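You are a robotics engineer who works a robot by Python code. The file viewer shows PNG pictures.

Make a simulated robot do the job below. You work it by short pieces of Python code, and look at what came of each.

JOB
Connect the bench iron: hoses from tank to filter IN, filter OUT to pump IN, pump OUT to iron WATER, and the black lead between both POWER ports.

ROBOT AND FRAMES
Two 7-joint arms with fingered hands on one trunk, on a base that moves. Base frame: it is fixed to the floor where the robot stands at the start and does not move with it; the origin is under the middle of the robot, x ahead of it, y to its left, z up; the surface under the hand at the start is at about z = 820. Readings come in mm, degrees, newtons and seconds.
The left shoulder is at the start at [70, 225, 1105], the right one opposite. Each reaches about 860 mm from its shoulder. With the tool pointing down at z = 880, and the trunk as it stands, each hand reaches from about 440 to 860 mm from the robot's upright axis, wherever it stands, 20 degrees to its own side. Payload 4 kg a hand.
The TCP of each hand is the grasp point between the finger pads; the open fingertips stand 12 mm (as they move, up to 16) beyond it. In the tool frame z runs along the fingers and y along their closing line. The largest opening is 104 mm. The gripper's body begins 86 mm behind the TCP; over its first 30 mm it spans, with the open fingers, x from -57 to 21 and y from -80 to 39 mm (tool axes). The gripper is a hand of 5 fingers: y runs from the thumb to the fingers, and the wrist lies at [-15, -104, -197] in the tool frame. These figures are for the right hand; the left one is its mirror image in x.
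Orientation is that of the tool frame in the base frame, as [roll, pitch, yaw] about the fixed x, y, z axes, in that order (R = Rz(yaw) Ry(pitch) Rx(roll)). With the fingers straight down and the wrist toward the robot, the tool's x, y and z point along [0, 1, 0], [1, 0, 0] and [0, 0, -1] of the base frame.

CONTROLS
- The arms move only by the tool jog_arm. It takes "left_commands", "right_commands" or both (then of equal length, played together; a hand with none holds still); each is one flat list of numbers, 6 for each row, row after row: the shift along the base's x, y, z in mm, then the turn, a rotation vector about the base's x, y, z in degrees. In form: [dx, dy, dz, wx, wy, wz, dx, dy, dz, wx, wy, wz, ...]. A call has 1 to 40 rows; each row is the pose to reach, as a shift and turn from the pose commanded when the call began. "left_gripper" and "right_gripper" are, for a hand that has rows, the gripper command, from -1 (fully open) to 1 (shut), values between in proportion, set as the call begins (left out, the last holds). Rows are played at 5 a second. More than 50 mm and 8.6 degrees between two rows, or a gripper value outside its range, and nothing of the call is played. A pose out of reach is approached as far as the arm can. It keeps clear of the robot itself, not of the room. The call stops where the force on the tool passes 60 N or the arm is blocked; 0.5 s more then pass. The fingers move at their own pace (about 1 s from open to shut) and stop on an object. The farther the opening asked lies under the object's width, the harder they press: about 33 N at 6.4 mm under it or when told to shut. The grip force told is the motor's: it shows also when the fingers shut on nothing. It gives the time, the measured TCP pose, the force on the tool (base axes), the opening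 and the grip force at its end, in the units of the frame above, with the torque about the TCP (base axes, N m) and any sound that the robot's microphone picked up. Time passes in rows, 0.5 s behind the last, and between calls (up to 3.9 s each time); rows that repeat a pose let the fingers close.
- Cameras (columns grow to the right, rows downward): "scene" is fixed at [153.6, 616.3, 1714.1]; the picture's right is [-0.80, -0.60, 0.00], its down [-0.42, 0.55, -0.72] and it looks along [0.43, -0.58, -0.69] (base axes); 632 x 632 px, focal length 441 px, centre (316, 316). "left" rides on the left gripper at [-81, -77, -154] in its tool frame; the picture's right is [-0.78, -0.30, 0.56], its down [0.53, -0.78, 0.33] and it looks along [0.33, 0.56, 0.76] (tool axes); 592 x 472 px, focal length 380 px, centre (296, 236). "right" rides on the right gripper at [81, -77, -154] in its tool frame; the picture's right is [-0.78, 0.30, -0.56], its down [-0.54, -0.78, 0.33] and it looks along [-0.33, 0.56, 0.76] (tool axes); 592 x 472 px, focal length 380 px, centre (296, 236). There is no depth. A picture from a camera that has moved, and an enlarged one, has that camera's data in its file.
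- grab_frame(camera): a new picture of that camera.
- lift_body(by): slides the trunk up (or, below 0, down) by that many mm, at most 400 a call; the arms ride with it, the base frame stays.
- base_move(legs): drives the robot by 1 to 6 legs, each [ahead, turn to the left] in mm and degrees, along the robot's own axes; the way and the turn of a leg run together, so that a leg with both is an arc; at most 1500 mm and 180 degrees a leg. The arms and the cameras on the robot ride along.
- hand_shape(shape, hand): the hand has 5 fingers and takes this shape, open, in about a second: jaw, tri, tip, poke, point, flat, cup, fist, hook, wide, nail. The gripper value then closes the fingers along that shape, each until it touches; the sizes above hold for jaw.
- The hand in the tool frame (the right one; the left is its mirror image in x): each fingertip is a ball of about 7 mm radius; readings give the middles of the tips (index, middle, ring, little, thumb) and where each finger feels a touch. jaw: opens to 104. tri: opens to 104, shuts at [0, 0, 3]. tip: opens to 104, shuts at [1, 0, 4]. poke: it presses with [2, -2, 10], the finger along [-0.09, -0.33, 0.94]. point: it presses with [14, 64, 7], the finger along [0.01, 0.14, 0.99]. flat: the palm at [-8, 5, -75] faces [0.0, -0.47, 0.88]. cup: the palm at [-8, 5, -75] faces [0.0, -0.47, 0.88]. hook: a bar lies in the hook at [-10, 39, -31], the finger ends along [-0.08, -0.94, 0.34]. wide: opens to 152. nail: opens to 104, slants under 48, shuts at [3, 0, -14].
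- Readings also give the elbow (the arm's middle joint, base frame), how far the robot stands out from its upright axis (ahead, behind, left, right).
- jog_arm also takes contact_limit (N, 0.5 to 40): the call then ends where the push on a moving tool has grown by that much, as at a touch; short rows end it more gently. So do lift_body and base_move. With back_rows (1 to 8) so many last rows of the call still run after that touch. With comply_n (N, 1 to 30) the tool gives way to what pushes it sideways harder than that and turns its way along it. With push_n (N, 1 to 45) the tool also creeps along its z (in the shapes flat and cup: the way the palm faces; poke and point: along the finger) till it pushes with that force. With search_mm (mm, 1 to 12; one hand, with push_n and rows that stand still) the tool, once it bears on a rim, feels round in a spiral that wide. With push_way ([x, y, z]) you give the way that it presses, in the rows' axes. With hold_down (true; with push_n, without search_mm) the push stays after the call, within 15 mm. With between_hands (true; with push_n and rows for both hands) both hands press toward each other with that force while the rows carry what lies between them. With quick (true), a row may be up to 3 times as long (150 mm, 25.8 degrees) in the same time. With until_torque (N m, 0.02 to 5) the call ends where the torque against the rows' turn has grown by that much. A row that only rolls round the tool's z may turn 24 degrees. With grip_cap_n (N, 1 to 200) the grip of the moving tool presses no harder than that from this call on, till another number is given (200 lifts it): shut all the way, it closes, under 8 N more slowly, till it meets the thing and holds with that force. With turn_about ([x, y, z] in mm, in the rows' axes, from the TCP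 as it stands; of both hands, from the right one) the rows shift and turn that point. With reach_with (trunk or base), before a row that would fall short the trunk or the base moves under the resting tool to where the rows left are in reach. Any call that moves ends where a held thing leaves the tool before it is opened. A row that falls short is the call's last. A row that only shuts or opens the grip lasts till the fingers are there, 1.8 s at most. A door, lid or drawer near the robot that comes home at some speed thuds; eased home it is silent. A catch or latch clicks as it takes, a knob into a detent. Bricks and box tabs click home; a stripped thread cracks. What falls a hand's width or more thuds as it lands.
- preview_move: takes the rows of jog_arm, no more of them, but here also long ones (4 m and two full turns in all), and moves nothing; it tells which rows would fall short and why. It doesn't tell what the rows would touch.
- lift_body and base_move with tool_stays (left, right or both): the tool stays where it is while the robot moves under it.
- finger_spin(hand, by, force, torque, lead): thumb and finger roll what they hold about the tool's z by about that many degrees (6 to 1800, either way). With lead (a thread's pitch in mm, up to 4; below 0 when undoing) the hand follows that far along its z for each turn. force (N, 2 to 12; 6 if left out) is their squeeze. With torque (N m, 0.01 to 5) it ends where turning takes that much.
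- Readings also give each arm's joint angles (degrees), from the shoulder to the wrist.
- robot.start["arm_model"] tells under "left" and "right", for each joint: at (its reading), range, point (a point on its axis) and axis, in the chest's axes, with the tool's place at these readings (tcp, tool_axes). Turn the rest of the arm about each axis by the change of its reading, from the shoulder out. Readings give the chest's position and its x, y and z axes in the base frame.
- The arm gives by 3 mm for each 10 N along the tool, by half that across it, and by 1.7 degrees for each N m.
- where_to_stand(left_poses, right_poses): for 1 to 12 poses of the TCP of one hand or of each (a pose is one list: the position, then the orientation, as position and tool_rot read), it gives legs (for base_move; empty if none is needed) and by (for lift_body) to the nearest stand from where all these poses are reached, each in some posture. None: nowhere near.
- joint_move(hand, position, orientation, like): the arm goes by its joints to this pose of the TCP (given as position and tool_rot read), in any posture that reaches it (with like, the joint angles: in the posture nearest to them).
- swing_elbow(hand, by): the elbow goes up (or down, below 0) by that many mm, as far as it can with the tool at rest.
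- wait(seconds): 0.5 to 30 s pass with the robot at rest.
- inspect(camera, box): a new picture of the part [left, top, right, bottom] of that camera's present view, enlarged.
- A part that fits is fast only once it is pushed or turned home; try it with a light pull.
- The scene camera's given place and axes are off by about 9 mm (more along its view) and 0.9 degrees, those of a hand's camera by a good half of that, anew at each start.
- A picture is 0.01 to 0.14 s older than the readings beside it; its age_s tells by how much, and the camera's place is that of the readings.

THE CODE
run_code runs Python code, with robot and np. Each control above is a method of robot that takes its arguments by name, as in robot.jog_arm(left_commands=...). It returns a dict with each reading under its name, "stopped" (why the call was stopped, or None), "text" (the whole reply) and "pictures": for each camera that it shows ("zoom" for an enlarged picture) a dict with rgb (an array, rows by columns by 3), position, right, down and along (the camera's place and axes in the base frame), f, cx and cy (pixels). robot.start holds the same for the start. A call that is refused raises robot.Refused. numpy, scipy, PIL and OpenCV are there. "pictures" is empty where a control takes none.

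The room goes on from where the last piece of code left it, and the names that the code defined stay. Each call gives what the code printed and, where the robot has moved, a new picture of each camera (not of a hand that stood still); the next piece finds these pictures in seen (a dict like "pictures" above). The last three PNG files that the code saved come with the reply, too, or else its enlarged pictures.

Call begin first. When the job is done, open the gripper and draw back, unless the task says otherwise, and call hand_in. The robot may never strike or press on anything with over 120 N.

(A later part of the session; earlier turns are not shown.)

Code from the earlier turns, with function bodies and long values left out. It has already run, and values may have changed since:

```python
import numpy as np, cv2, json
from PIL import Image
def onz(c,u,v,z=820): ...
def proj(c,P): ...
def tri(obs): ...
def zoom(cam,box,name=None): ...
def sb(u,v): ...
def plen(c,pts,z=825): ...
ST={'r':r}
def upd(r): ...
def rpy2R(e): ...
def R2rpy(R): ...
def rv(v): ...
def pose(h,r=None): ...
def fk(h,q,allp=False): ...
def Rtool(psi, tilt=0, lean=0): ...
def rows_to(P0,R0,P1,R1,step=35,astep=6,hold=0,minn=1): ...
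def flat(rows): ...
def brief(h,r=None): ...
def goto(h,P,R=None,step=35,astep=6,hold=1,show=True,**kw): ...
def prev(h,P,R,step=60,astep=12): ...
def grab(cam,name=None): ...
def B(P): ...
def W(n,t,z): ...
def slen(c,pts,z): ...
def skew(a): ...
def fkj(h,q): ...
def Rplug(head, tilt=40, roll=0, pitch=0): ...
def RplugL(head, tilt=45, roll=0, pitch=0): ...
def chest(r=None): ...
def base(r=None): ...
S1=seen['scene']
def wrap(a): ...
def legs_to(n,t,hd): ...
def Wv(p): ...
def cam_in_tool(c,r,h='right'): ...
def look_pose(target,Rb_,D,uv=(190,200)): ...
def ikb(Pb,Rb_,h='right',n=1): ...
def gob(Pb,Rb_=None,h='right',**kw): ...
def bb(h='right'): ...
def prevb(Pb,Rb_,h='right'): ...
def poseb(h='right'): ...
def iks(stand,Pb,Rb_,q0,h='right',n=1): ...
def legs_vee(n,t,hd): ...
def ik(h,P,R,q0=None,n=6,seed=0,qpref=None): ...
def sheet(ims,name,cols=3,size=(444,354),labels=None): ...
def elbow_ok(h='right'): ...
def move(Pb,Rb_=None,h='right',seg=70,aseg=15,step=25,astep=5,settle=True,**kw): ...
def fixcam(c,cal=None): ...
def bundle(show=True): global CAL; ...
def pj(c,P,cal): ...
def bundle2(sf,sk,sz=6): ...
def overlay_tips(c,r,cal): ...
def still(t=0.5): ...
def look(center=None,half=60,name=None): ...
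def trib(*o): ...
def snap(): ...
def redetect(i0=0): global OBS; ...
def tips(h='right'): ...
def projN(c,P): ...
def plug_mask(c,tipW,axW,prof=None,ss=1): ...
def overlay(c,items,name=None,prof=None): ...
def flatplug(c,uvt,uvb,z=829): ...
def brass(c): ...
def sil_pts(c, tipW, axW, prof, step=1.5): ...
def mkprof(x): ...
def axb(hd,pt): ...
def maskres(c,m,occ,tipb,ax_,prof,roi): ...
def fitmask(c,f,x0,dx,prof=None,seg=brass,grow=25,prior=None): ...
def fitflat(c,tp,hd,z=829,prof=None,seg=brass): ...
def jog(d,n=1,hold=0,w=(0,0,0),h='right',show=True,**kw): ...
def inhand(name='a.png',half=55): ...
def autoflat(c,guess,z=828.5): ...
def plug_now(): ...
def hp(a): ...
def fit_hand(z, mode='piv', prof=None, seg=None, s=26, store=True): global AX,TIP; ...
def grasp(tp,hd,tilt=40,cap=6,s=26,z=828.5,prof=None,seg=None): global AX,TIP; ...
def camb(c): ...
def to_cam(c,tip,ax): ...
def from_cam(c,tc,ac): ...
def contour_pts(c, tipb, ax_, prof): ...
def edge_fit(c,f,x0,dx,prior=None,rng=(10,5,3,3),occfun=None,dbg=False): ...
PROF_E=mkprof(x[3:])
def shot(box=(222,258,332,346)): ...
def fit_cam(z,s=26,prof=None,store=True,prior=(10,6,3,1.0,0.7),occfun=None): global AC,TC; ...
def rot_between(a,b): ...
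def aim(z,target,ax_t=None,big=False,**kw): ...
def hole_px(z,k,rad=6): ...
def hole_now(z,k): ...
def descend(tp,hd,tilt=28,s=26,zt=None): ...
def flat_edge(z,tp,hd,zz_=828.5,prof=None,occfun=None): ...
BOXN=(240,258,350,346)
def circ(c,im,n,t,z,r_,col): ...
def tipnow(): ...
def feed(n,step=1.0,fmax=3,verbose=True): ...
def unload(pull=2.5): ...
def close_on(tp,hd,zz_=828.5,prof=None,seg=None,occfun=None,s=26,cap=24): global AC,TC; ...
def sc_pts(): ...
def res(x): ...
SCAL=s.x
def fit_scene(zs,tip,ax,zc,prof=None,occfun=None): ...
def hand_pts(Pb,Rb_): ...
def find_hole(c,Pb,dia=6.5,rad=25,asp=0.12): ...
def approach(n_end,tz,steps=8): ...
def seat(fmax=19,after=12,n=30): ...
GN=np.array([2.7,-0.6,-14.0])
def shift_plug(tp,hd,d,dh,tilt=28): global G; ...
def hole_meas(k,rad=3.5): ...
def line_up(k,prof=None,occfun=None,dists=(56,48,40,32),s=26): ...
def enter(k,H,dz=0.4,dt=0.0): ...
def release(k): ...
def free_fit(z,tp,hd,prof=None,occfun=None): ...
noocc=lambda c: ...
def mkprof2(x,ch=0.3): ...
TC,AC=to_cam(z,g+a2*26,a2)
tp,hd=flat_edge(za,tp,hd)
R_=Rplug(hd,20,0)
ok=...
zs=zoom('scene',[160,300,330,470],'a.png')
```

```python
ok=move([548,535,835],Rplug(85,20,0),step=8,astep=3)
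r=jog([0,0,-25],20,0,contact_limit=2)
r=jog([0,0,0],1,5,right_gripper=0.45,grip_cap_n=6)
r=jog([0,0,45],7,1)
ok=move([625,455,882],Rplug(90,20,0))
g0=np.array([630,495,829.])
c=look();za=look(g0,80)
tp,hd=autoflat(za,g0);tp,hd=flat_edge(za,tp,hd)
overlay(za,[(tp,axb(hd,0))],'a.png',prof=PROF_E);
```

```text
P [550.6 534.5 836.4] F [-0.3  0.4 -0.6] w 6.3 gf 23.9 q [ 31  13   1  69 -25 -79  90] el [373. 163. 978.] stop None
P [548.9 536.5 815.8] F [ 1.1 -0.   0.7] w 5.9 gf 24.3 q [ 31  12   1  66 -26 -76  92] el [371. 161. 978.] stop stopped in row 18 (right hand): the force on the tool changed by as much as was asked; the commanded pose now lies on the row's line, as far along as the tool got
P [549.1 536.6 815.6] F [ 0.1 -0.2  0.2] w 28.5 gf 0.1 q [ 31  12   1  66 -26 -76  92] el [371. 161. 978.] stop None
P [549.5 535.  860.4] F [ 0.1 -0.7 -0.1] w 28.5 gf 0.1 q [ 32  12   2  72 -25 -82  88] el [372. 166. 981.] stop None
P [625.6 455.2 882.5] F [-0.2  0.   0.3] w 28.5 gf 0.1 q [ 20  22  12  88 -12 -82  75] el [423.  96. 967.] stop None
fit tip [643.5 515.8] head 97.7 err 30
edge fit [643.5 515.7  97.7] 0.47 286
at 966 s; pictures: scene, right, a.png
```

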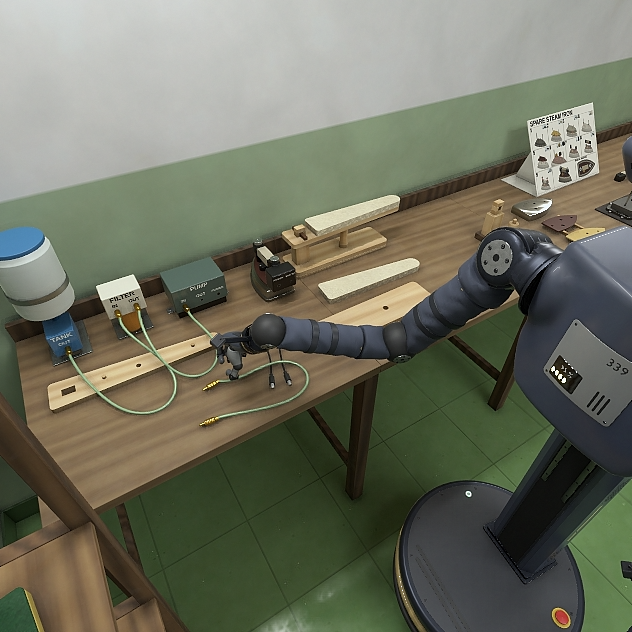

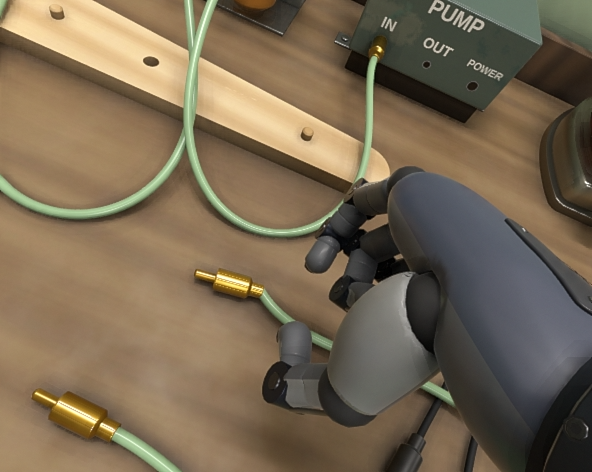

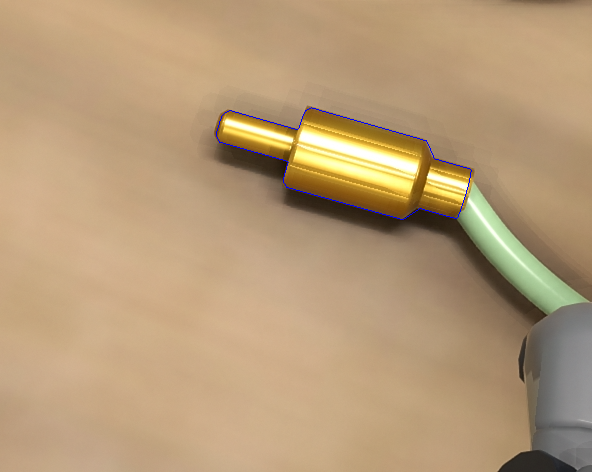

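```python
r=jog([0,0,0],1,2,show=False,right_gripper=0.5)
if descend(tp,hd,tilt=20): close_on(tp,hd)
print(TC,AC.round(3).tolist(),TC-26*AC)
```

```text
P [649.2 482.1 860.4] F [-0.8 -0.5 -0.2] w 26.9 gf 0.1 q [ 23  25  11  77  -6 -71  68] el [438. 107. 979.] stop None
P [647.1 492.8 825.6] F [ 0.3 -0.1  0. ] w 26.9 gf 0.0 q [ 24  23  10  70  -8 -65  70] el [431. 115. 979.] stop None
P [647.4 492.3 813.9] F [ 0.  -0.1 -0.5] w 26.7 gf 0.0 q [ 24  23  10  68  -8 -63  71] el [428. 115. 978.] stop stopped in row 14 (right hand): the force on the tool changed by as much as was asked; the commanded pose now lies on the row's line, as far along as the tool got
touch [None, None, None, None, [-2.5, -23.5, -6.9]] goal [647.3 492.2 815.9]
[[667.9 492.  826.7]
 [627.7 486.6 828.6]]
fit tip [644.  516.2] head 97.2 err 457
edge fit [644.1 515.2  97.5] 0.53 344
shift [ 0.2 -0.5  0. ]
P [647.5 492.3 813.6] F [-0.3 -0.6  2.4] w 25.7 gf 0.1 q [ 24  23  10  68  -8 -63  71] el [428. 115. 978.] stop None
[[-1.9, 15.1, -7.1], None, None, None, [-1.6, -21.9, -7.0]]
P [647.6 491.6 813.5] F [-0.5 -0.2  2.9] w 9.7 gf 5.0 q [ 24  23  10  68  -9 -63  71] el [428. 115. 978.] stop None
[[2.3, 8.7, -12.2], None, None, None, [3.2, -8.8, -14.5]]
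fit tip [641.4 516.7] head 99.5 err 562
edge fit [641.3 516.9  99.5] 0.52 390
P [646.6 493.8 819.2] F [ 0.3 -0.  -0.1] w 11.0 gf 3.0 q [ 24  23  10  69  -8 -64  70] el [428. 114. 980.] stop None
[[2.9, 5.8, -13.8], None, None, None, [2.7, -9.1, -14.7]]
P [647.6 492.6 820. ] F [-0.1 -0.1 -0.3] w 9.5 gf 5.4 q [ 24  23  10  69  -8 -64  70] el [428. 114. 980.] stop None
P [648.5 493.3 821.7] F [-0.1 -0.  -0.3] w 8.6 gf 11.1 q [ 24  23  10  69  -8 -64  70] el [428. 114. 980.] stop None
tip [643.5 516.4 837.4] head/pitch [97.5 -2.4] was [99.6 -0. ] shift [-0.2  0.   0.1] err 0.52 392
[-19.7  19.8 181.6] [-0.926, -0.378, -0.015] [  4.4  29.6 182. ]
at 983 s; pictures: scene, right, a.png
```

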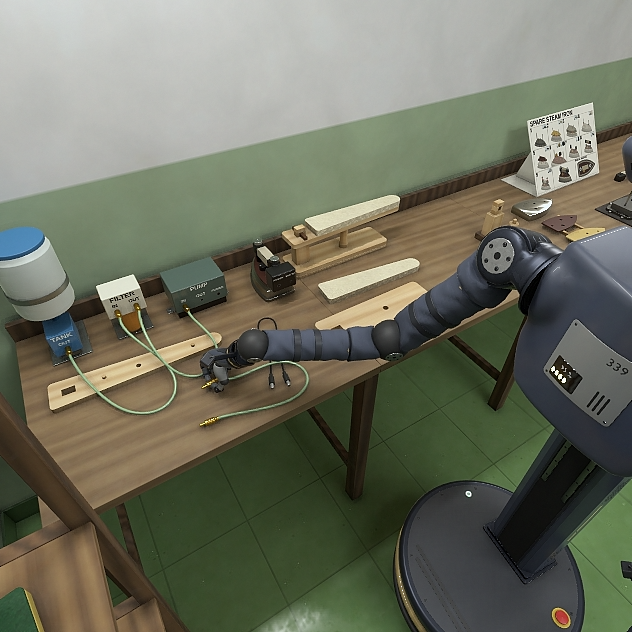

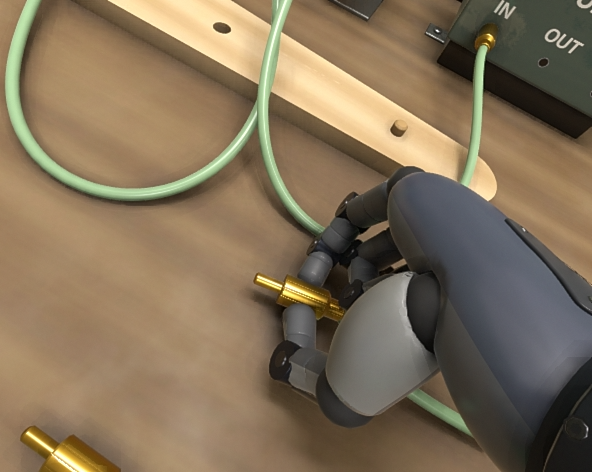

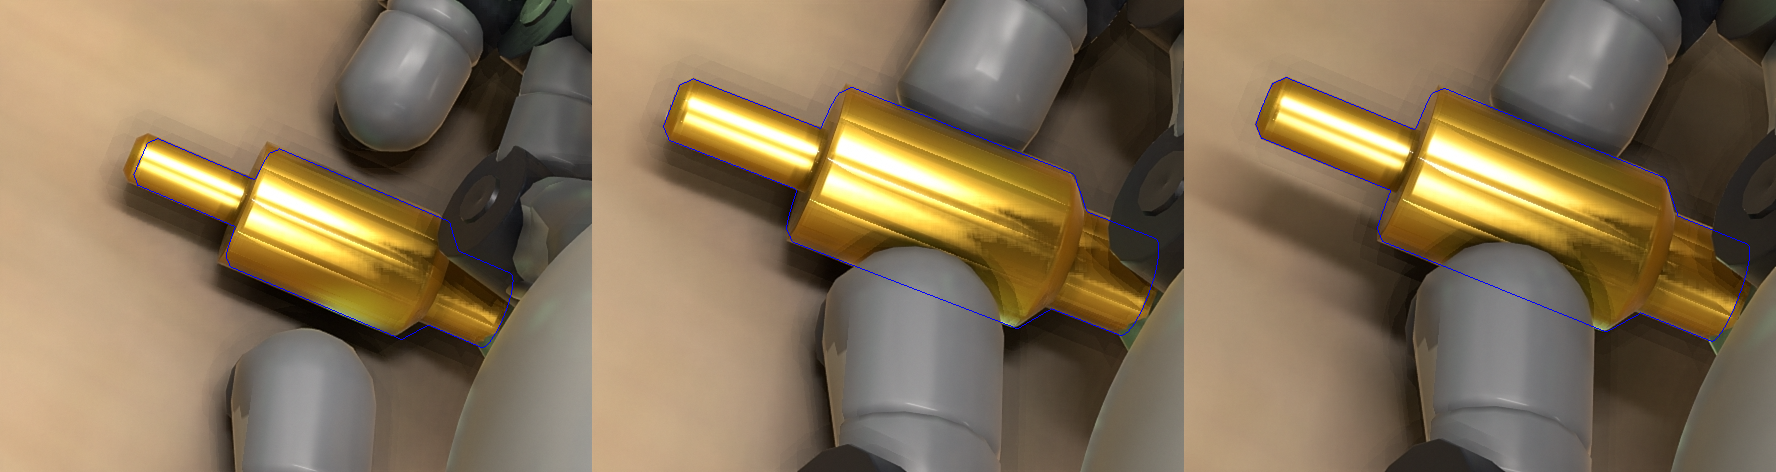

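```python
ok=move(poseb()[0]+[0,-5,55],step=8)
for P_,h_,ro in [([695,410,905],70,0),([735,290,915],35,6),([738,175,892],2,14)]:
    if ok: ok=move(P_,Rplug(h_,20,ro),step=10,astep=3)
z=shot(BOXN);i1=fit_cam(z,prior=(10,30,3,3,5),store=False);i1=fit_cam(z,prior=(10,2,3,1,0.3))
if ok: H=line_up('iwat');print(H)
```

```text
P [647.  486.9 876.9] F [-0.2 -0.1 -0.2] w 8.5 gf 10.7 q [ 25  24  12  78  -6 -73  67] el [436. 114. 981.] stop None
P [696.1 408.7 906.5] F [ 0.  -0.3  0.3] w 8.3 gf 10.4 q [ 24  24  17  84 -20 -90  84] el [436. 107. 975.] stop None
P [734.3 289.1 917.4] F [-0.2 -0.1 -0.4] w 8.3 gf 10.4 q [  21   24   31   88  -28 -106   99] el [438.  96. 972.] stop None
P [740.  176.9 892.3] F [ 0.3 -0.3 -0.5] w 8.3 gf 10.6 q [  28   13   57   92  -47 -106  105] el [392. 135. 968.] stop None
tip [765.8 176.4 904.7] head/pitch [ 2.5 -5. ] was [ 2.1 -2.6] shift [-0.   0.2  1.6] err 0.56 384
tip [765.8 176.8 906.7] head/pitch [ 2.6 -3.6] was [ 2.1 -2.6] shift [-0.1  0.   0.3] err 0.51 383
P [753.  161.1 883.6] F [ 0.1 -0.3 -0.4] w 8.3 gf 11.0 q [  26   13   59   92  -47 -101  109] el [389. 124. 961.] stop None
tip [777.  159.6 897.8] head/pitch [0.4 0.1] was [0.1 0.3] shift [0.1 0.1 0.4] err 0.51 385
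P [752.4 159.8 885.8] F [-0.3 -0.1 -0.3] w 8.3 gf 10.8 q [  26   13   59   92  -47 -102  108] el [389. 126. 959.] stop None
hole [833.7 157.9 899.7] tip [776.4 156.8 901.5] [ 0.1 -0.3]
hole [833.1 158.7 899.7] tip [783.5 157.2 900.2] [ 0.  -0.3]
hole [833.3 159.6 899.7] tip [792.5 157.9 899.8] [ 0.1 -0.2]
hole [833.9 159.4 899.7] tip [800.5 157.7 901.1] [ 0.2 -0.2]
[833.5 158.9 899.7]
at 1005 s; pictures: scene, right, b.png
```

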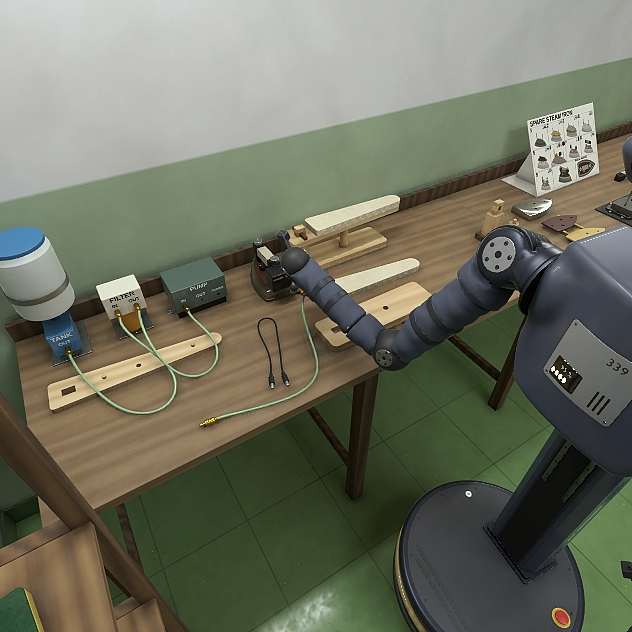

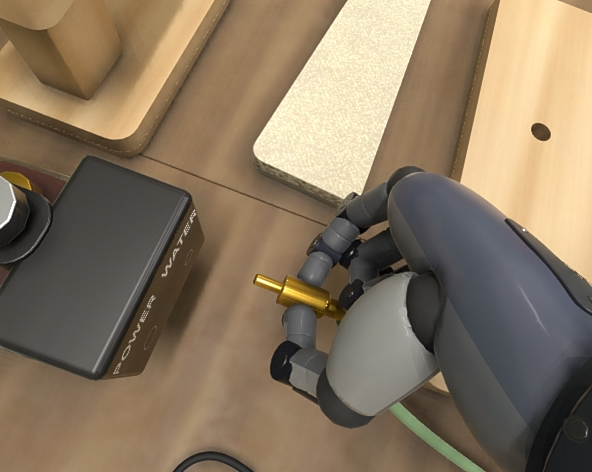

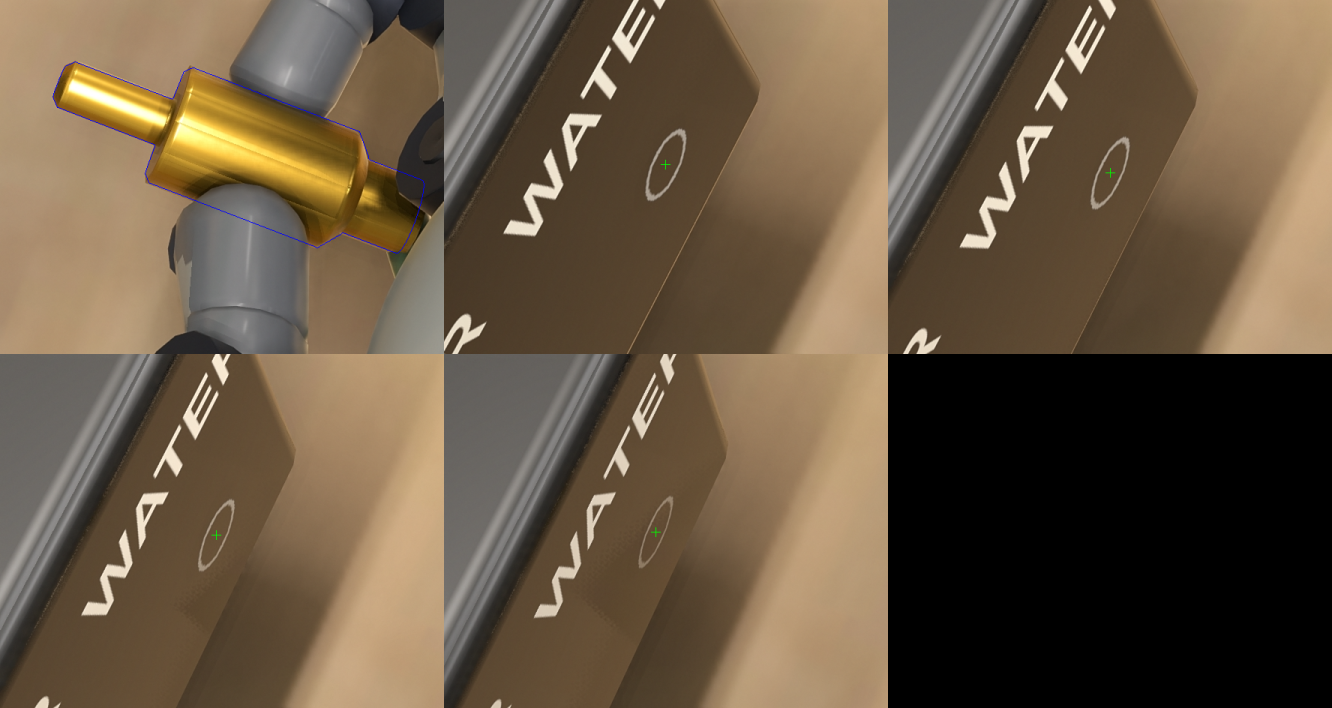

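```python
iron0=zoom('scene',[230,225,330,325])
print(TC-26*AC)
ok=enter('iwat',H,dz=0.1);print(ok)
```

```text
[  4.3  29.7 182.6]
t [157.7 157.4 156.8 158.9 157.2 157.4 157.6 159.4 157.3] z [901.1 901.2 900.2 900.7 900.6 900.1 901.2 900.2 900.3] n 828.6915381983988
correct [ 1.2 -0.8]
0 [829.4 160.5 899.1] [ 0.1 -0.1 -0.1] 7.9 10.8  
1 [833.  158.1 899.7] [ 0.2 -0.4  0.1] 7.7 10.9  
2 [831.9 158.6 899.7] [0.1 0.1 0.1] 7.7 10.4  
3 [833.6 158.  899.3] [-0.  -0.3 -0.3] 7.7 10.6  
4 [834.8 158.4 899.5] [-0.1  0.2 -0.1] 8.1 10.8  
5 [833.9 158.5 899.6] [-0.3  0.3 -0.4] 8.1 10.7  
6 [835.7 158.1 899.1] [-0.7 -0.4 -0.6] 8.2 10.9  
7 [835.9 157.9 899.1] [ 0.1 -0.8 -0.5] 8.2 11.1  
8 [837.6 157.5 899.7] [-1.4  0.1 -0.9] 8.2 11.4  
9 [839.1 157.4 900. ] [-2.2 -0.2 -0.8] 7.3 10.6  
True
at 1021 s; pictures: scene, right, a.png
```

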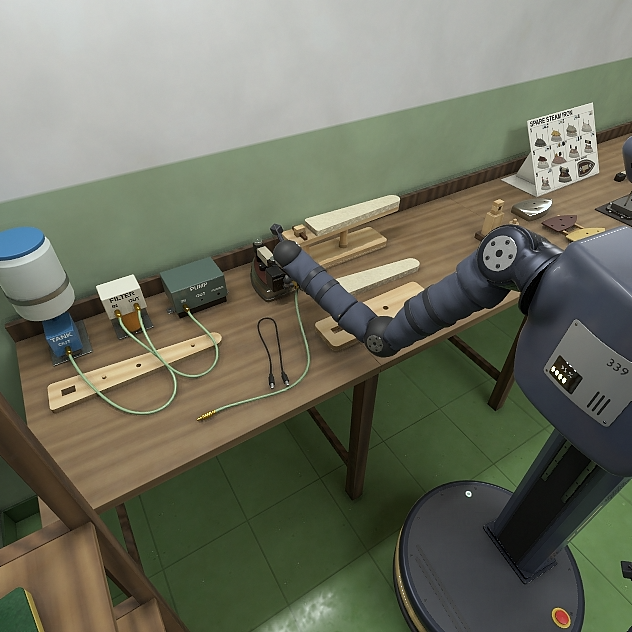

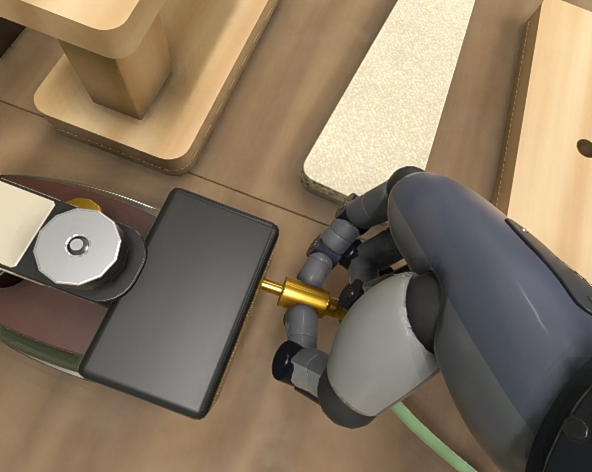

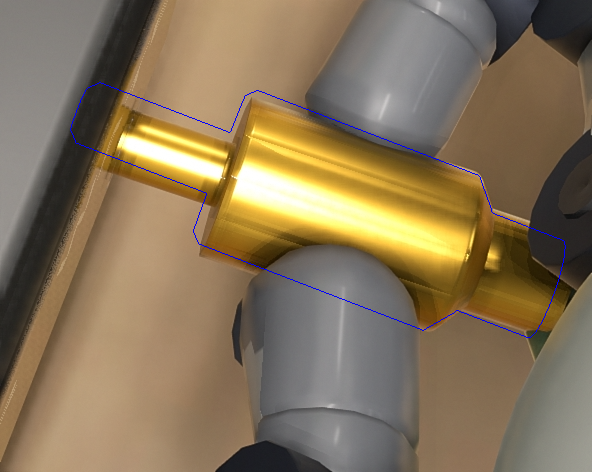

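```python
def seat(fmax=19,after=12,n=30,nmax=1e9):
    snapped=False
    for k in range(n):
        r=jog([1,0,0],1,3,show=False);F=B(np.array(r['right_mean force']));z,(t_,a_)=tipnow()
        snd=[l for l in r['text'].split('\n') if 'heard' in l]
        print(k,t_,F,r['right_gripper_width'],r['right_finger_force'],r['stopped'] or '',snd or '')
        if snd: snapped=True;continue
        if r['stopped'] or F[0]<-(after if snapped else fmax) or np.hypot(F[1],F[2])>7 or t_[0]>nmax: break
    return z,snapped
z,sn=seat(nmax=853)
iron1=zoom('scene',[230,225,330,325])
sheet([overlay(z,[from_cam(z,TC,AC)],prof=PROF_E),iron0['rgb'],iron1['rgb']],'a.png',size=(560,500))
```

```text
0 [839.2 158.6 899.7] [-3.1 -0.4 -0.6] 7.2 23.7  
1 [839.5 158.4 899.8] [-4.3  1.  -0.3] 7.2 24.0  
2 [840.2 158.3 899.4] [-2.9  0.8 -0.5] 7.2 23.8  
3 [841.9 158.4 900.2] [-3.4  0.2 -0.4] 7.2 24.3  
4 [842.4 158.4 900.3] [-3.8  0.2 -0.3] 7.2 24.1  
5 [843.3 158.1 899. ] [-5.   0.  -0.7] 7.2 24.2  
6 [843.5 158.3 901. ] [-6.2  0.1 -1.6] 7.2 23.8  
7 [843.8 158.2 900.9] [-7.2  0.1 -0.8] 7.2 24.3  
8 [845.1 157.6 901.4] [-9.2 -0.2 -1.3] 7.2 23.5  
9 [845.6 157.6 901.4] [-10.1  -0.3  -0.8] 7.2 23.9  
10 [845.7 158.3 900.2] [-10.7  -0.8  -0.8] 7.2 24.0  
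11 [846.3 158.2 899.8] [-11.5   0.4  -0.6] 7.2 24.1  
12 [846.9 157.7 900.1] [-9.2 -0.  -0.8] 7.4 23.7  
13 [848.7 158.6 899.4] [-9.  -0.8 -0.4] 7.2 23.8  ['heard: snap']
14 [849.4 158.4 899.4] [-8.8  0.3 -0.6] 7.0 24.0  
15 [850.9 157.1 900.4] [-10.8   0.8  -0.8] 6.9 24.2  
16 [851.3 157.  900.4] [-11.4   0.3  -0.4] 6.9 24.0  
17 [851.4 158.3 899.6] [-10.8   0.2  -0.9] 6.9 23.8  
18 [853.5 157.2 900.7] [-12.2  -0.7   0.4] 7.0 23.8
at 1039 s; pictures: scene, right, a.png
```

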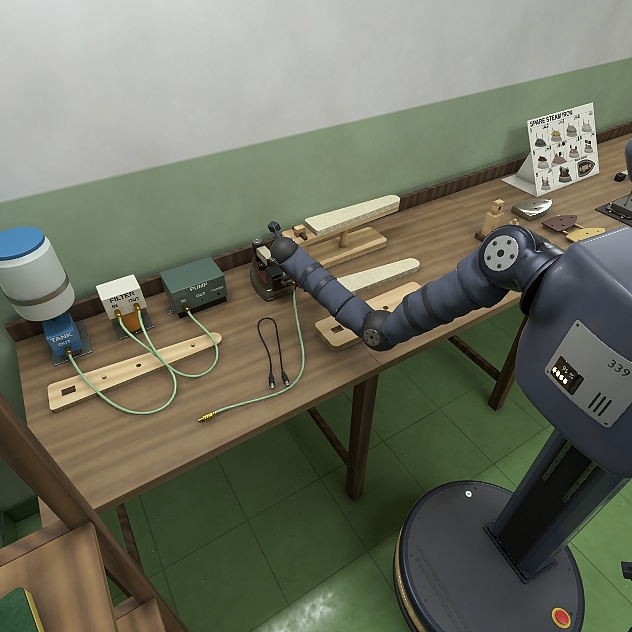

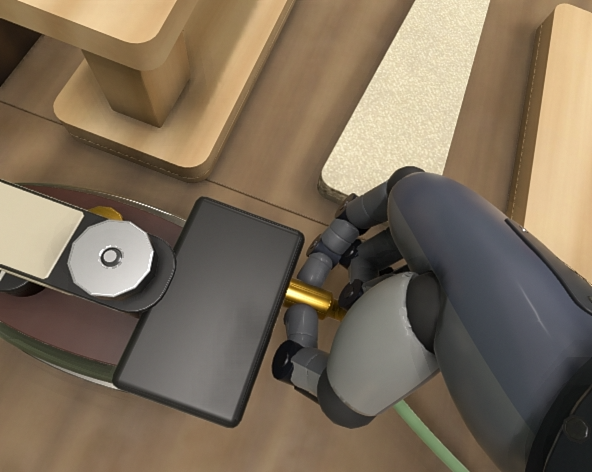

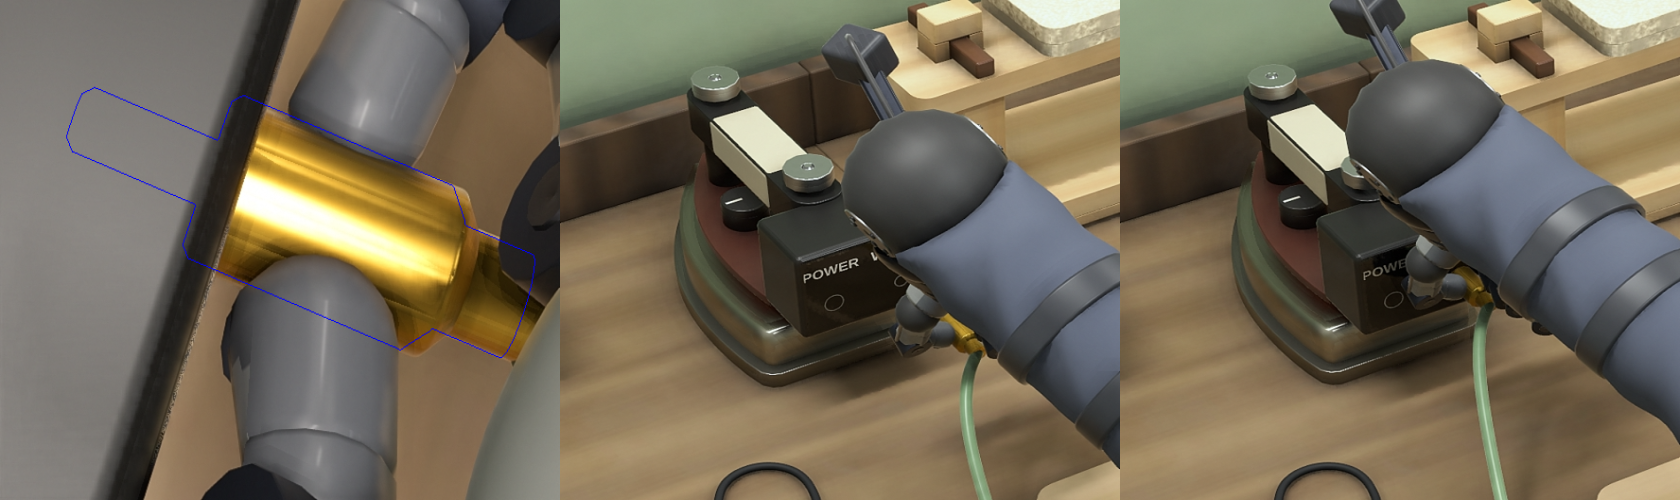

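```python
zs=release('iwat');Image.fromarray(zs['rgb']).save('a.png')
ok=move([720,280,960],Rplug(40,20,5))
if ok: ok=move([620,440,920],Rplug(80,20,0))
if ok: ok=move([565,505,882],Rplug(85,20,0),right_gripper=0.47)
g0=B(onz(fixcam(S1,SCAL),206,417,829));print(g0)
za=look(g0,75)
tp,hd=autoflat(za,g0);tp,hd=flat_edge(za,tp,hd)
overlay(za,[(tp,axb(hd,0))],'b.png',prof=PROF_E);
```

```text
back -3.0 [852.8 157.  899.7] [-6.4 -0.3 -0.6]  
back -3.0 [851.1 157.  900.2] [-1.7 -0.6 -0.8]  
back -1.7 [850.5 157.1 900.1] [2.4 0.5 0.6]  
P [826.5 159.2 885.4] F [ 0.2 -0.3  0.2] w 31.2 gf 0.0 q [ 31  24  61  75 -46 -96 110] el [447. 130. 997.] stop None
P [812.1 158.7 915.8] F [-1.4  1.4  0.2] w 31.2 gf 0.0 q [  31   23   59   82  -47 -101  107] el [444. 134. 998.] stop None
P [776.3 158.  941.4] F [-0.3  0.7 -0.4] w 31.2 gf 0.0 q [  35   17   61   92  -54 -103  100] el [410. 161. 994.] stop None
P [720.  279.3 957.8] F [0.2 0.2 0.3] w 31.1 gf 0.2 q [ 35   8  48  97 -52 -97  72] el [363. 180. 987.] stop None
P [621.8 441.1 919.9] F [ 0.2  0.5 -0.4] w 31.1 gf 0.0 q [ 26  11  21  92 -28 -89  70] el [369. 139. 960.] stop None
P [566.9 505.4 881.7] F [ 0.4  0.  -0.1] w 27.3 gf 0.0 q [ 28  12   8  81 -26 -85  81] el [372. 149. 972.] stop None
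[565.5 538.9 829. ]
fit tip [563.2 558.2] head 90.9 err 125
edge fit [563.3 558.   90.8] 0.49 338
at 1058 s; pictures: scene, right, a.png, b.png
```

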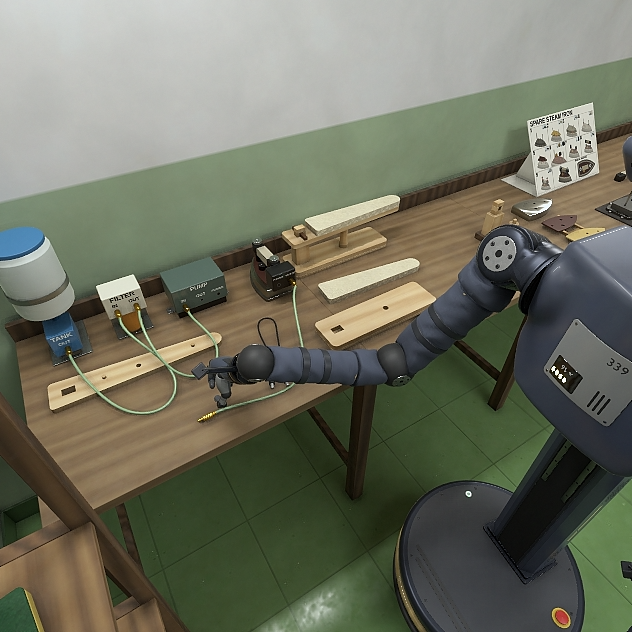

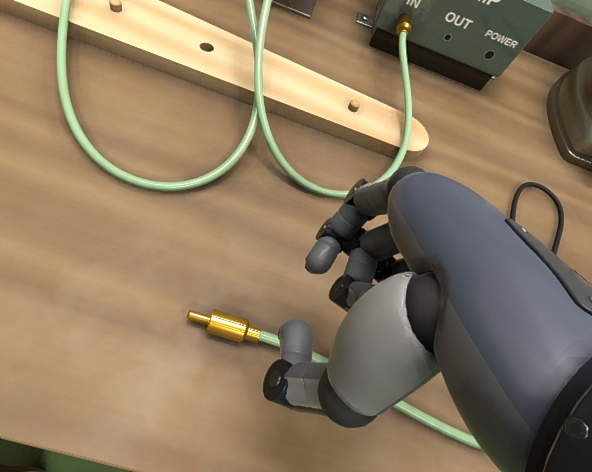

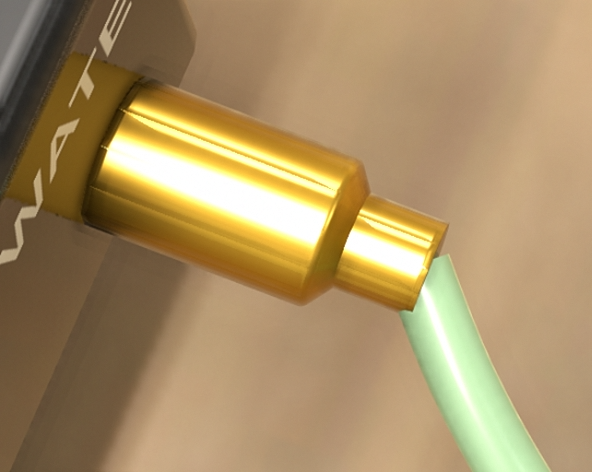

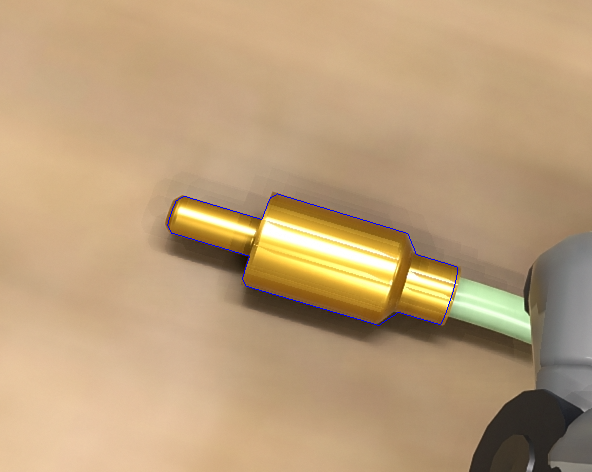

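```python
if descend(tp,hd,tilt=20): ok=close_on(tp,hd)
print(TC,AC.round(3).tolist(),TC-26*AC)
```

```text
P [565.3 524.2 858.9] F [-1.   0.1 -0.1] w 27.3 gf 0.1 q [ 29  12   7  76 -23 -78  78] el [372. 152. 974.] stop None
P [563.4 535.6 826.7] F [ 0.2  0.4 -0. ] w 27.3 gf 0.2 q [ 30  12   7  68 -24 -72  82] el [368. 155. 975.] stop None
P [562.3 534.1 813.6] F [-0.3 -0.3  0.7] w 27.6 gf 0.1 q [ 29  12   7  67 -25 -70  83] el [371. 157. 974.] stop stopped in row 15 (right hand): the force on the tool changed by as much as was asked; the commanded pose now lies on the row's line, as far along as the tool got
touch [[-2.6, 15.5, -8.5], None, None, None, None] goal [564.2 534.3 815.9]
[[583.5 532.1 827.2]
 [541.7 530.5 828.7]]
fit tip [560.9 558.2] head 90.9 err 431
edge fit [560.9 558.4  91. ] 0.5 406
shift [-0.5  0.6  0. ]
P [562.4 534.3 813.6] F [ 0.  -0.5  2.6] w 27.7 gf 0.0 q [ 29  12   7  67 -25 -70  83] el [371. 157. 974.] stop None
[[-1.9, 15.9, -7.7], None, None, None, [-2.2, -22.9, -7.6]]
P [562.3 534.1 813.1] F [-0.3  0.   3. ] w 10.1 gf 5.3 q [ 29  12   7  66 -25 -70  83] el [369. 153. 972.] stop None
[[2.1, 9.8, -12.3], None, None, None, [2.8, -8.6, -15.3]]
fit tip [561.7 559.1] head 92.2 err 722
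edge fit [561.6 559.3  92.6] 0.58 403
P [563.4 534.4 816.5] F [ 0.  -0.2  0.1] w 10.9 gf 3.0 q [ 29  12   5  68 -24 -71  84] el [374. 155. 976.] stop None
[[2.9, 6.7, -14.6], None, None, None, [3.1, -9.1, -14.8]]
P [563.2 534.4 820.9] F [-0.  -0.4  0.2] w 9.6 gf 5.5 q [ 29  12   6  68 -23 -71  83] el [373. 154. 974.] stop None
P [562.4 534.2 821.6] F [-0.2 -0.3 -0.5] w 8.2 gf 10.9 q [ 29  12   6  68 -23 -72  83] el [373. 154. 974.] stop None
tip [560.  558.1 837.8] head/pitch [91.  -0.8] was [92.6 -0.2] shift [-0.8  0.1 -0.3] err 0.53 409
[-19.4  20.1 181.1] [-0.922, -0.385, -0.046] [  4.6  30.1 182.3]
at 1074 s; pictures: scene, right, a.png
```

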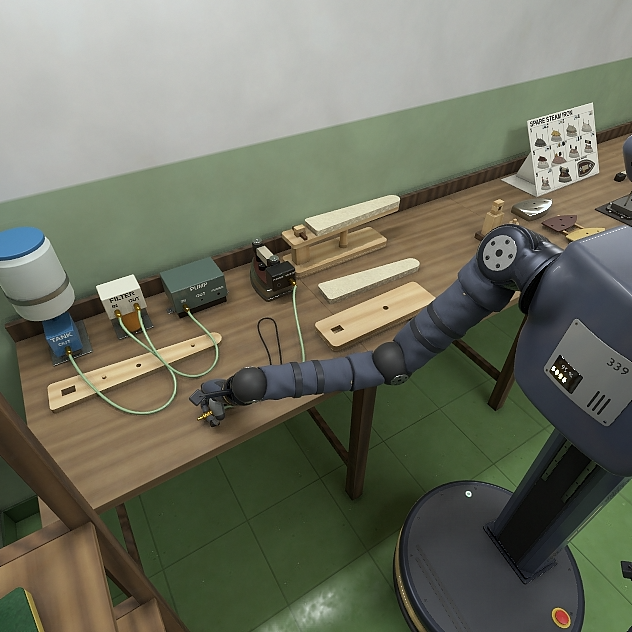

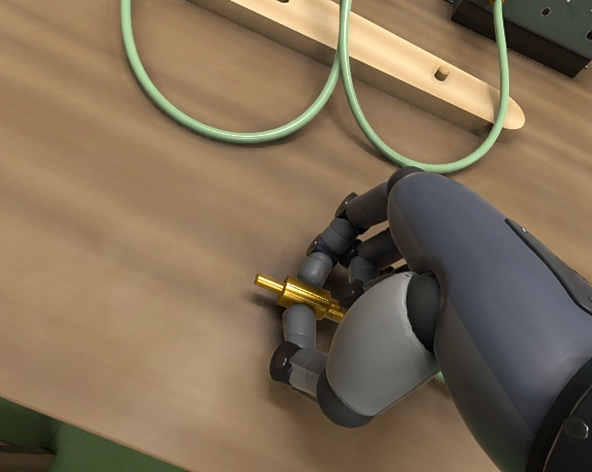

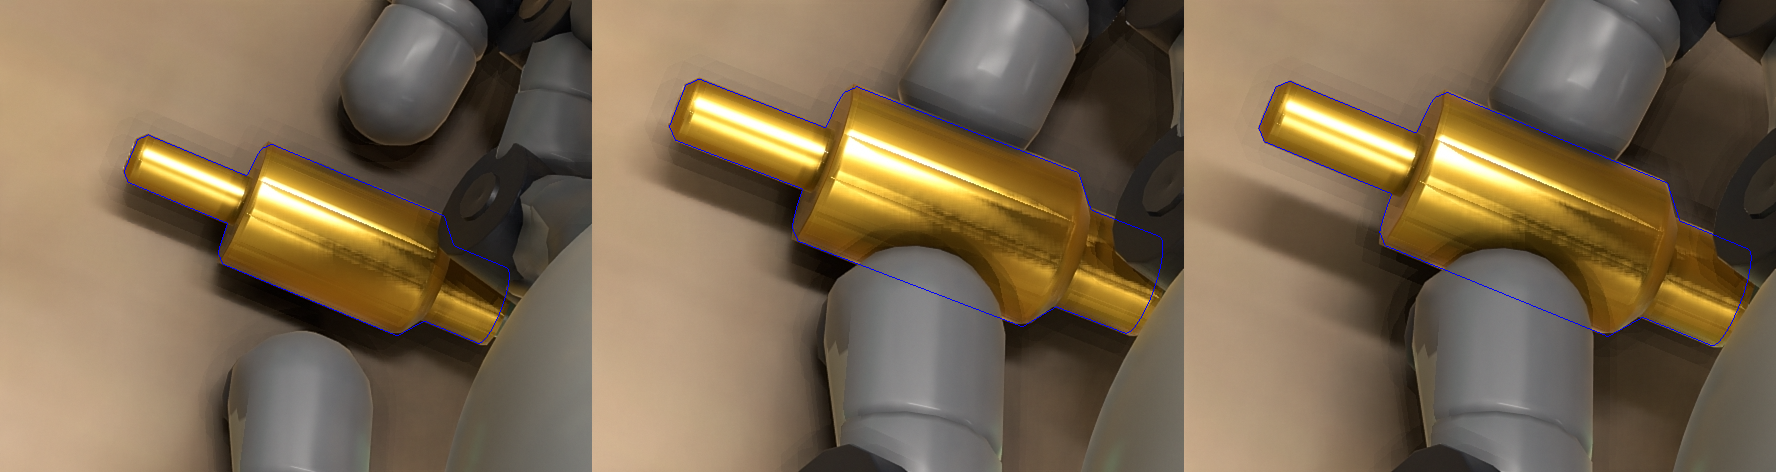

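```python
import inspect as _i
print(bb(), base())
print(TC,AC)
```

```text
P [562.3 534.1 821.6] F [-0.3 -0.6 -0.2] w 8.2 gf 10.6 q [ 29  12   6  68 -23 -72  83] el [373. 154. 974.] stop None
None [ 49.8 -59.9  84. ]
[-19.4  20.1 181.1] [-0.9 -0.4 -0. ]
at 1074 s; pictures: none, as the robot has not moved
```

```python
r=jog([0,0,55],8,2,contact_limit=6)
z=shot(BOXN);im=fit_cam(z,prior=(10,2,3,1,0.3));sheet([im],'a.png',cols=1,size=(592,472))
print(TC,AC,from_cam(z,TC,AC),hp(from_cam(z,TC,AC)[1]))
```

```text
P [563.1 534.9 877.4] F [-0.4 -0.2 -0.3] w 8.1 gf 10.8 q [ 31  13   6  75 -22 -80  78] el [379. 162. 983.] stop None
tip [562.  558.1 893.2] head/pitch [91.  -0.8] was [91.  -0.7] shift [0.  0.1 0.1] err 0.51 411
[-19.4  20.  181.3] [-0.9 -0.4 -0. ] (array([562. , 558.1, 893.3]), array([-0.,  1., -0.])) (np.float64(90.98590973672869), np.float64(-0.7667342982790434))
at 1077 s; pictures: scene, right, a.png
```

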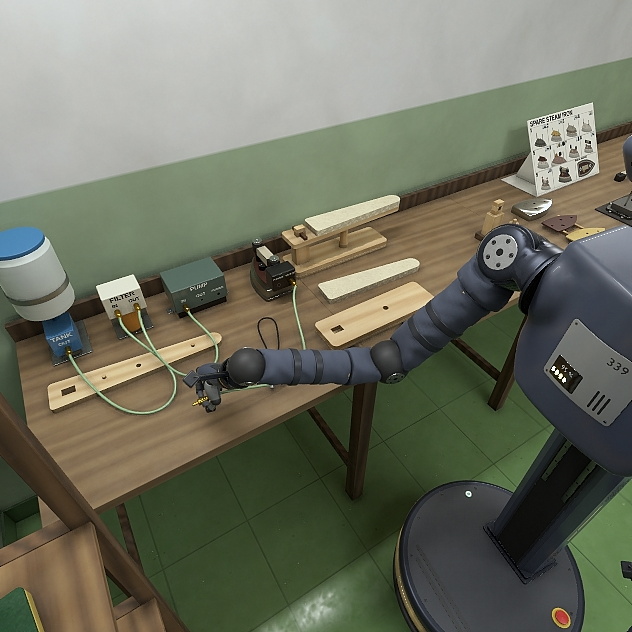

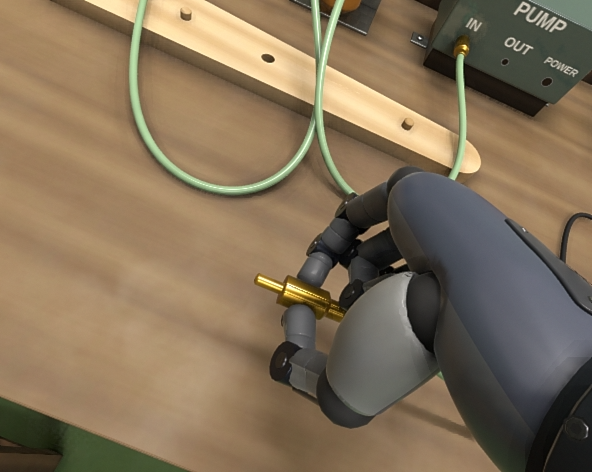

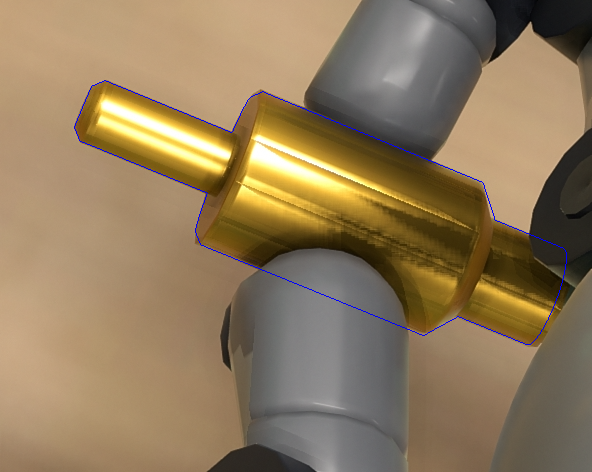

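```python
q=ST['r']['right_joint angles'];print(chest()[0])
zt=chest()[0][2]
for st in [(50,-60,84),(65,85,84),(80,228,84),(85,280,84)]:
    print(st)
    for P,hd,ro in [([563,535,877],91,0),([630,490,905],60,8),([700,450,910],30,15),([760,425,905],10,22),([820,405,895],0,25),([895,405,852],0,25)]:
        print('  ',P,hd,iks((*st,zt),P,Rplug(hd,20,ro),q))
```

```text
[  25.7  -74.8 1245.7]
(50, -60, 84)
   [563, 535, 877] 91 (0.0, array([ 32,  11,   8,  75, -24, -79,  77]), 34, array([368., 165., 982.]))
   [630, 490, 905] 60 (0.0, array([ 44,   3,  33,  69, -47, -85,  85]), 26, array([ 336.,  222., 1021.]))
   [700, 450, 910] 30 (0.0, array([ 58,   6,  55,  55, -67, -84, 105]), 29, array([ 361.,  262., 1083.]))
   [760, 425, 905] 10 (0.0, array([ 64,  17,  62,  40, -69, -83, 125]), 32, array([ 425.,  255., 1119.]))
   [820, 405, 895] 0 (7.7, array([ 73,  39,  36,   2, -46, -75, 149]), 0, array([ 506.,  210., 1154.]))
   [895, 405, 852] 0 (65.4, array([ 65,  43,  27,   2, -28, -66, 143]), 0, array([ 521.,  178., 1123.]))
(65, 85, 84)
   [563, 535, 877] 91 (0.0, array([  8,   9,  17, 109, -21, -87,  69]), 28, array([358., 189., 926.]))
   [630, 490, 905] 60 (0.0, array([ 26,  -4,  40, 104, -42, -92,  68]), 19, array([303., 290., 956.]))
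   [700, 450, 910] 30 (0.0, array([ 48,  -5,  65,  94, -63, -85,  79]), 18, array([ 312.,  380., 1030.]))
   [760, 425, 905] 10 (0.0, array([ 59,   4,  78,  83, -71, -80,  93]), 27, array([ 367.,  407., 1079.]))
   [820, 405, 895] 0 (0.0, array([ 59,  15,  81,  69, -70, -79, 104]), 36, array([ 430.,  389., 1089.]))
   [895, 405, 852] 0 (0.0, array([ 51,  36,  67,  35, -53, -77, 122]), 33, array([ 525.,  313., 1092.]))
(80, 228, 84)
   [563, 535, 877] 91 (0.0, array([-18,   9,  25, 132, -11, -86,  70]), 12, array([360., 186., 931.]))
   [630, 490, 905] 60 (0.0, array([  7,  -5,  47, 128, -28, -98,  61]), 16, array([304., 327., 920.]))
   [700, 450, 910] 30 (0.0, array([ 42,  -7,  77, 117, -53, -86,  57]), 16, array([ 314.,  497., 1002.]))
   [760, 425, 905] 10 (0.0, array([ 55,   4,  89, 105, -62, -80,  68]), 27, array([ 384.,  536., 1058.]))
   [820, 405, 895] 0 (0.0, array([ 54,  15,  91,  92, -62, -80,  80]), 35, array([ 444.,  515., 1063.]))
   [895, 405, 852] 0 (0.0, array([ 40,  29,  83,  67, -49, -81,  96]), 34, array([ 504.,  436., 1032.]))
(85, 280, 84)
   [563, 535, 877] 91 (0.0, array([-28,   6,  29, 138,  -7, -82,  70]), 6, array([347., 183., 949.]))
   [630, 490, 905] 60 (0.0, array([  -5,   -2,   50,  134,  -17, -101,   66]), 10, array([319., 309., 916.]))
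   [700, 450, 910] 30 (0.0, array([ 40,  -5,  83, 123, -48, -87,  49]), 18, array([327., 539., 993.]))
   [760, 425, 905] 10 (0.0, array([ 53,   7,  93, 110, -58, -81,  60]), 30, array([ 403.,  577., 1050.]))
   [820, 405, 895] 0 (0.0, array([ 51,  18,  94,  96, -58, -81,  73]), 34, array([ 460.,  551., 1052.]))
   [895, 405, 852] 0 (0.0, array([ 34,  29,  87,  72, -44, -83,  90]), 32, array([ 509.,  465., 1016.]))
at 1077 s; pictures: none, as the robot has not moved
```

```python
ok=move([630,490,905],Rplug(60,20,8),step=12,astep=4,contact_limit=6)
if ok:
    r=upd(robot.base_move(legs=[[160,0]],tool_stays='right'));print(r['stopped']);bb();print(base())
    ok=move([690,455,910],Rplug(35,20,14),step=12,astep=4,contact_limit=6)
z=shot(BOXN);im=fit_cam(z,prior=(10,2,3,1,0.3));sheet([im],'a.png',cols=1,size=(592,472))
```

```text
P [629.4 490.9 904.5] F [-0.1 -0.  -0.2] w 8.1 gf 11.0 q [ 39  15  15  69 -29 -94  96] el [ 392.  191. 1012.] stop None
None
P [628.3 490.1 905.3] F [ 0.5 -0.1  0.3] w 8.3 gf 10.2 q [  13   13   25  107  -24 -105   86] el [391. 230. 938.] stop None
[67.6 97.9 84.2]
P [689.7 456.1 910. ] F [0.5 0.1 0.4] w 8.1 gf 10.3 q [  21   14   35   99  -30 -109   97] el [402. 263. 957.] stop None
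tip [711.2 469.1 924.8] head/pitch [35.2 -0.2] was [35.2 -0.8] shift [0.1 0.  0.2] err 0.56 333
at 1091 s; pictures: scene, right, left, a.png
```

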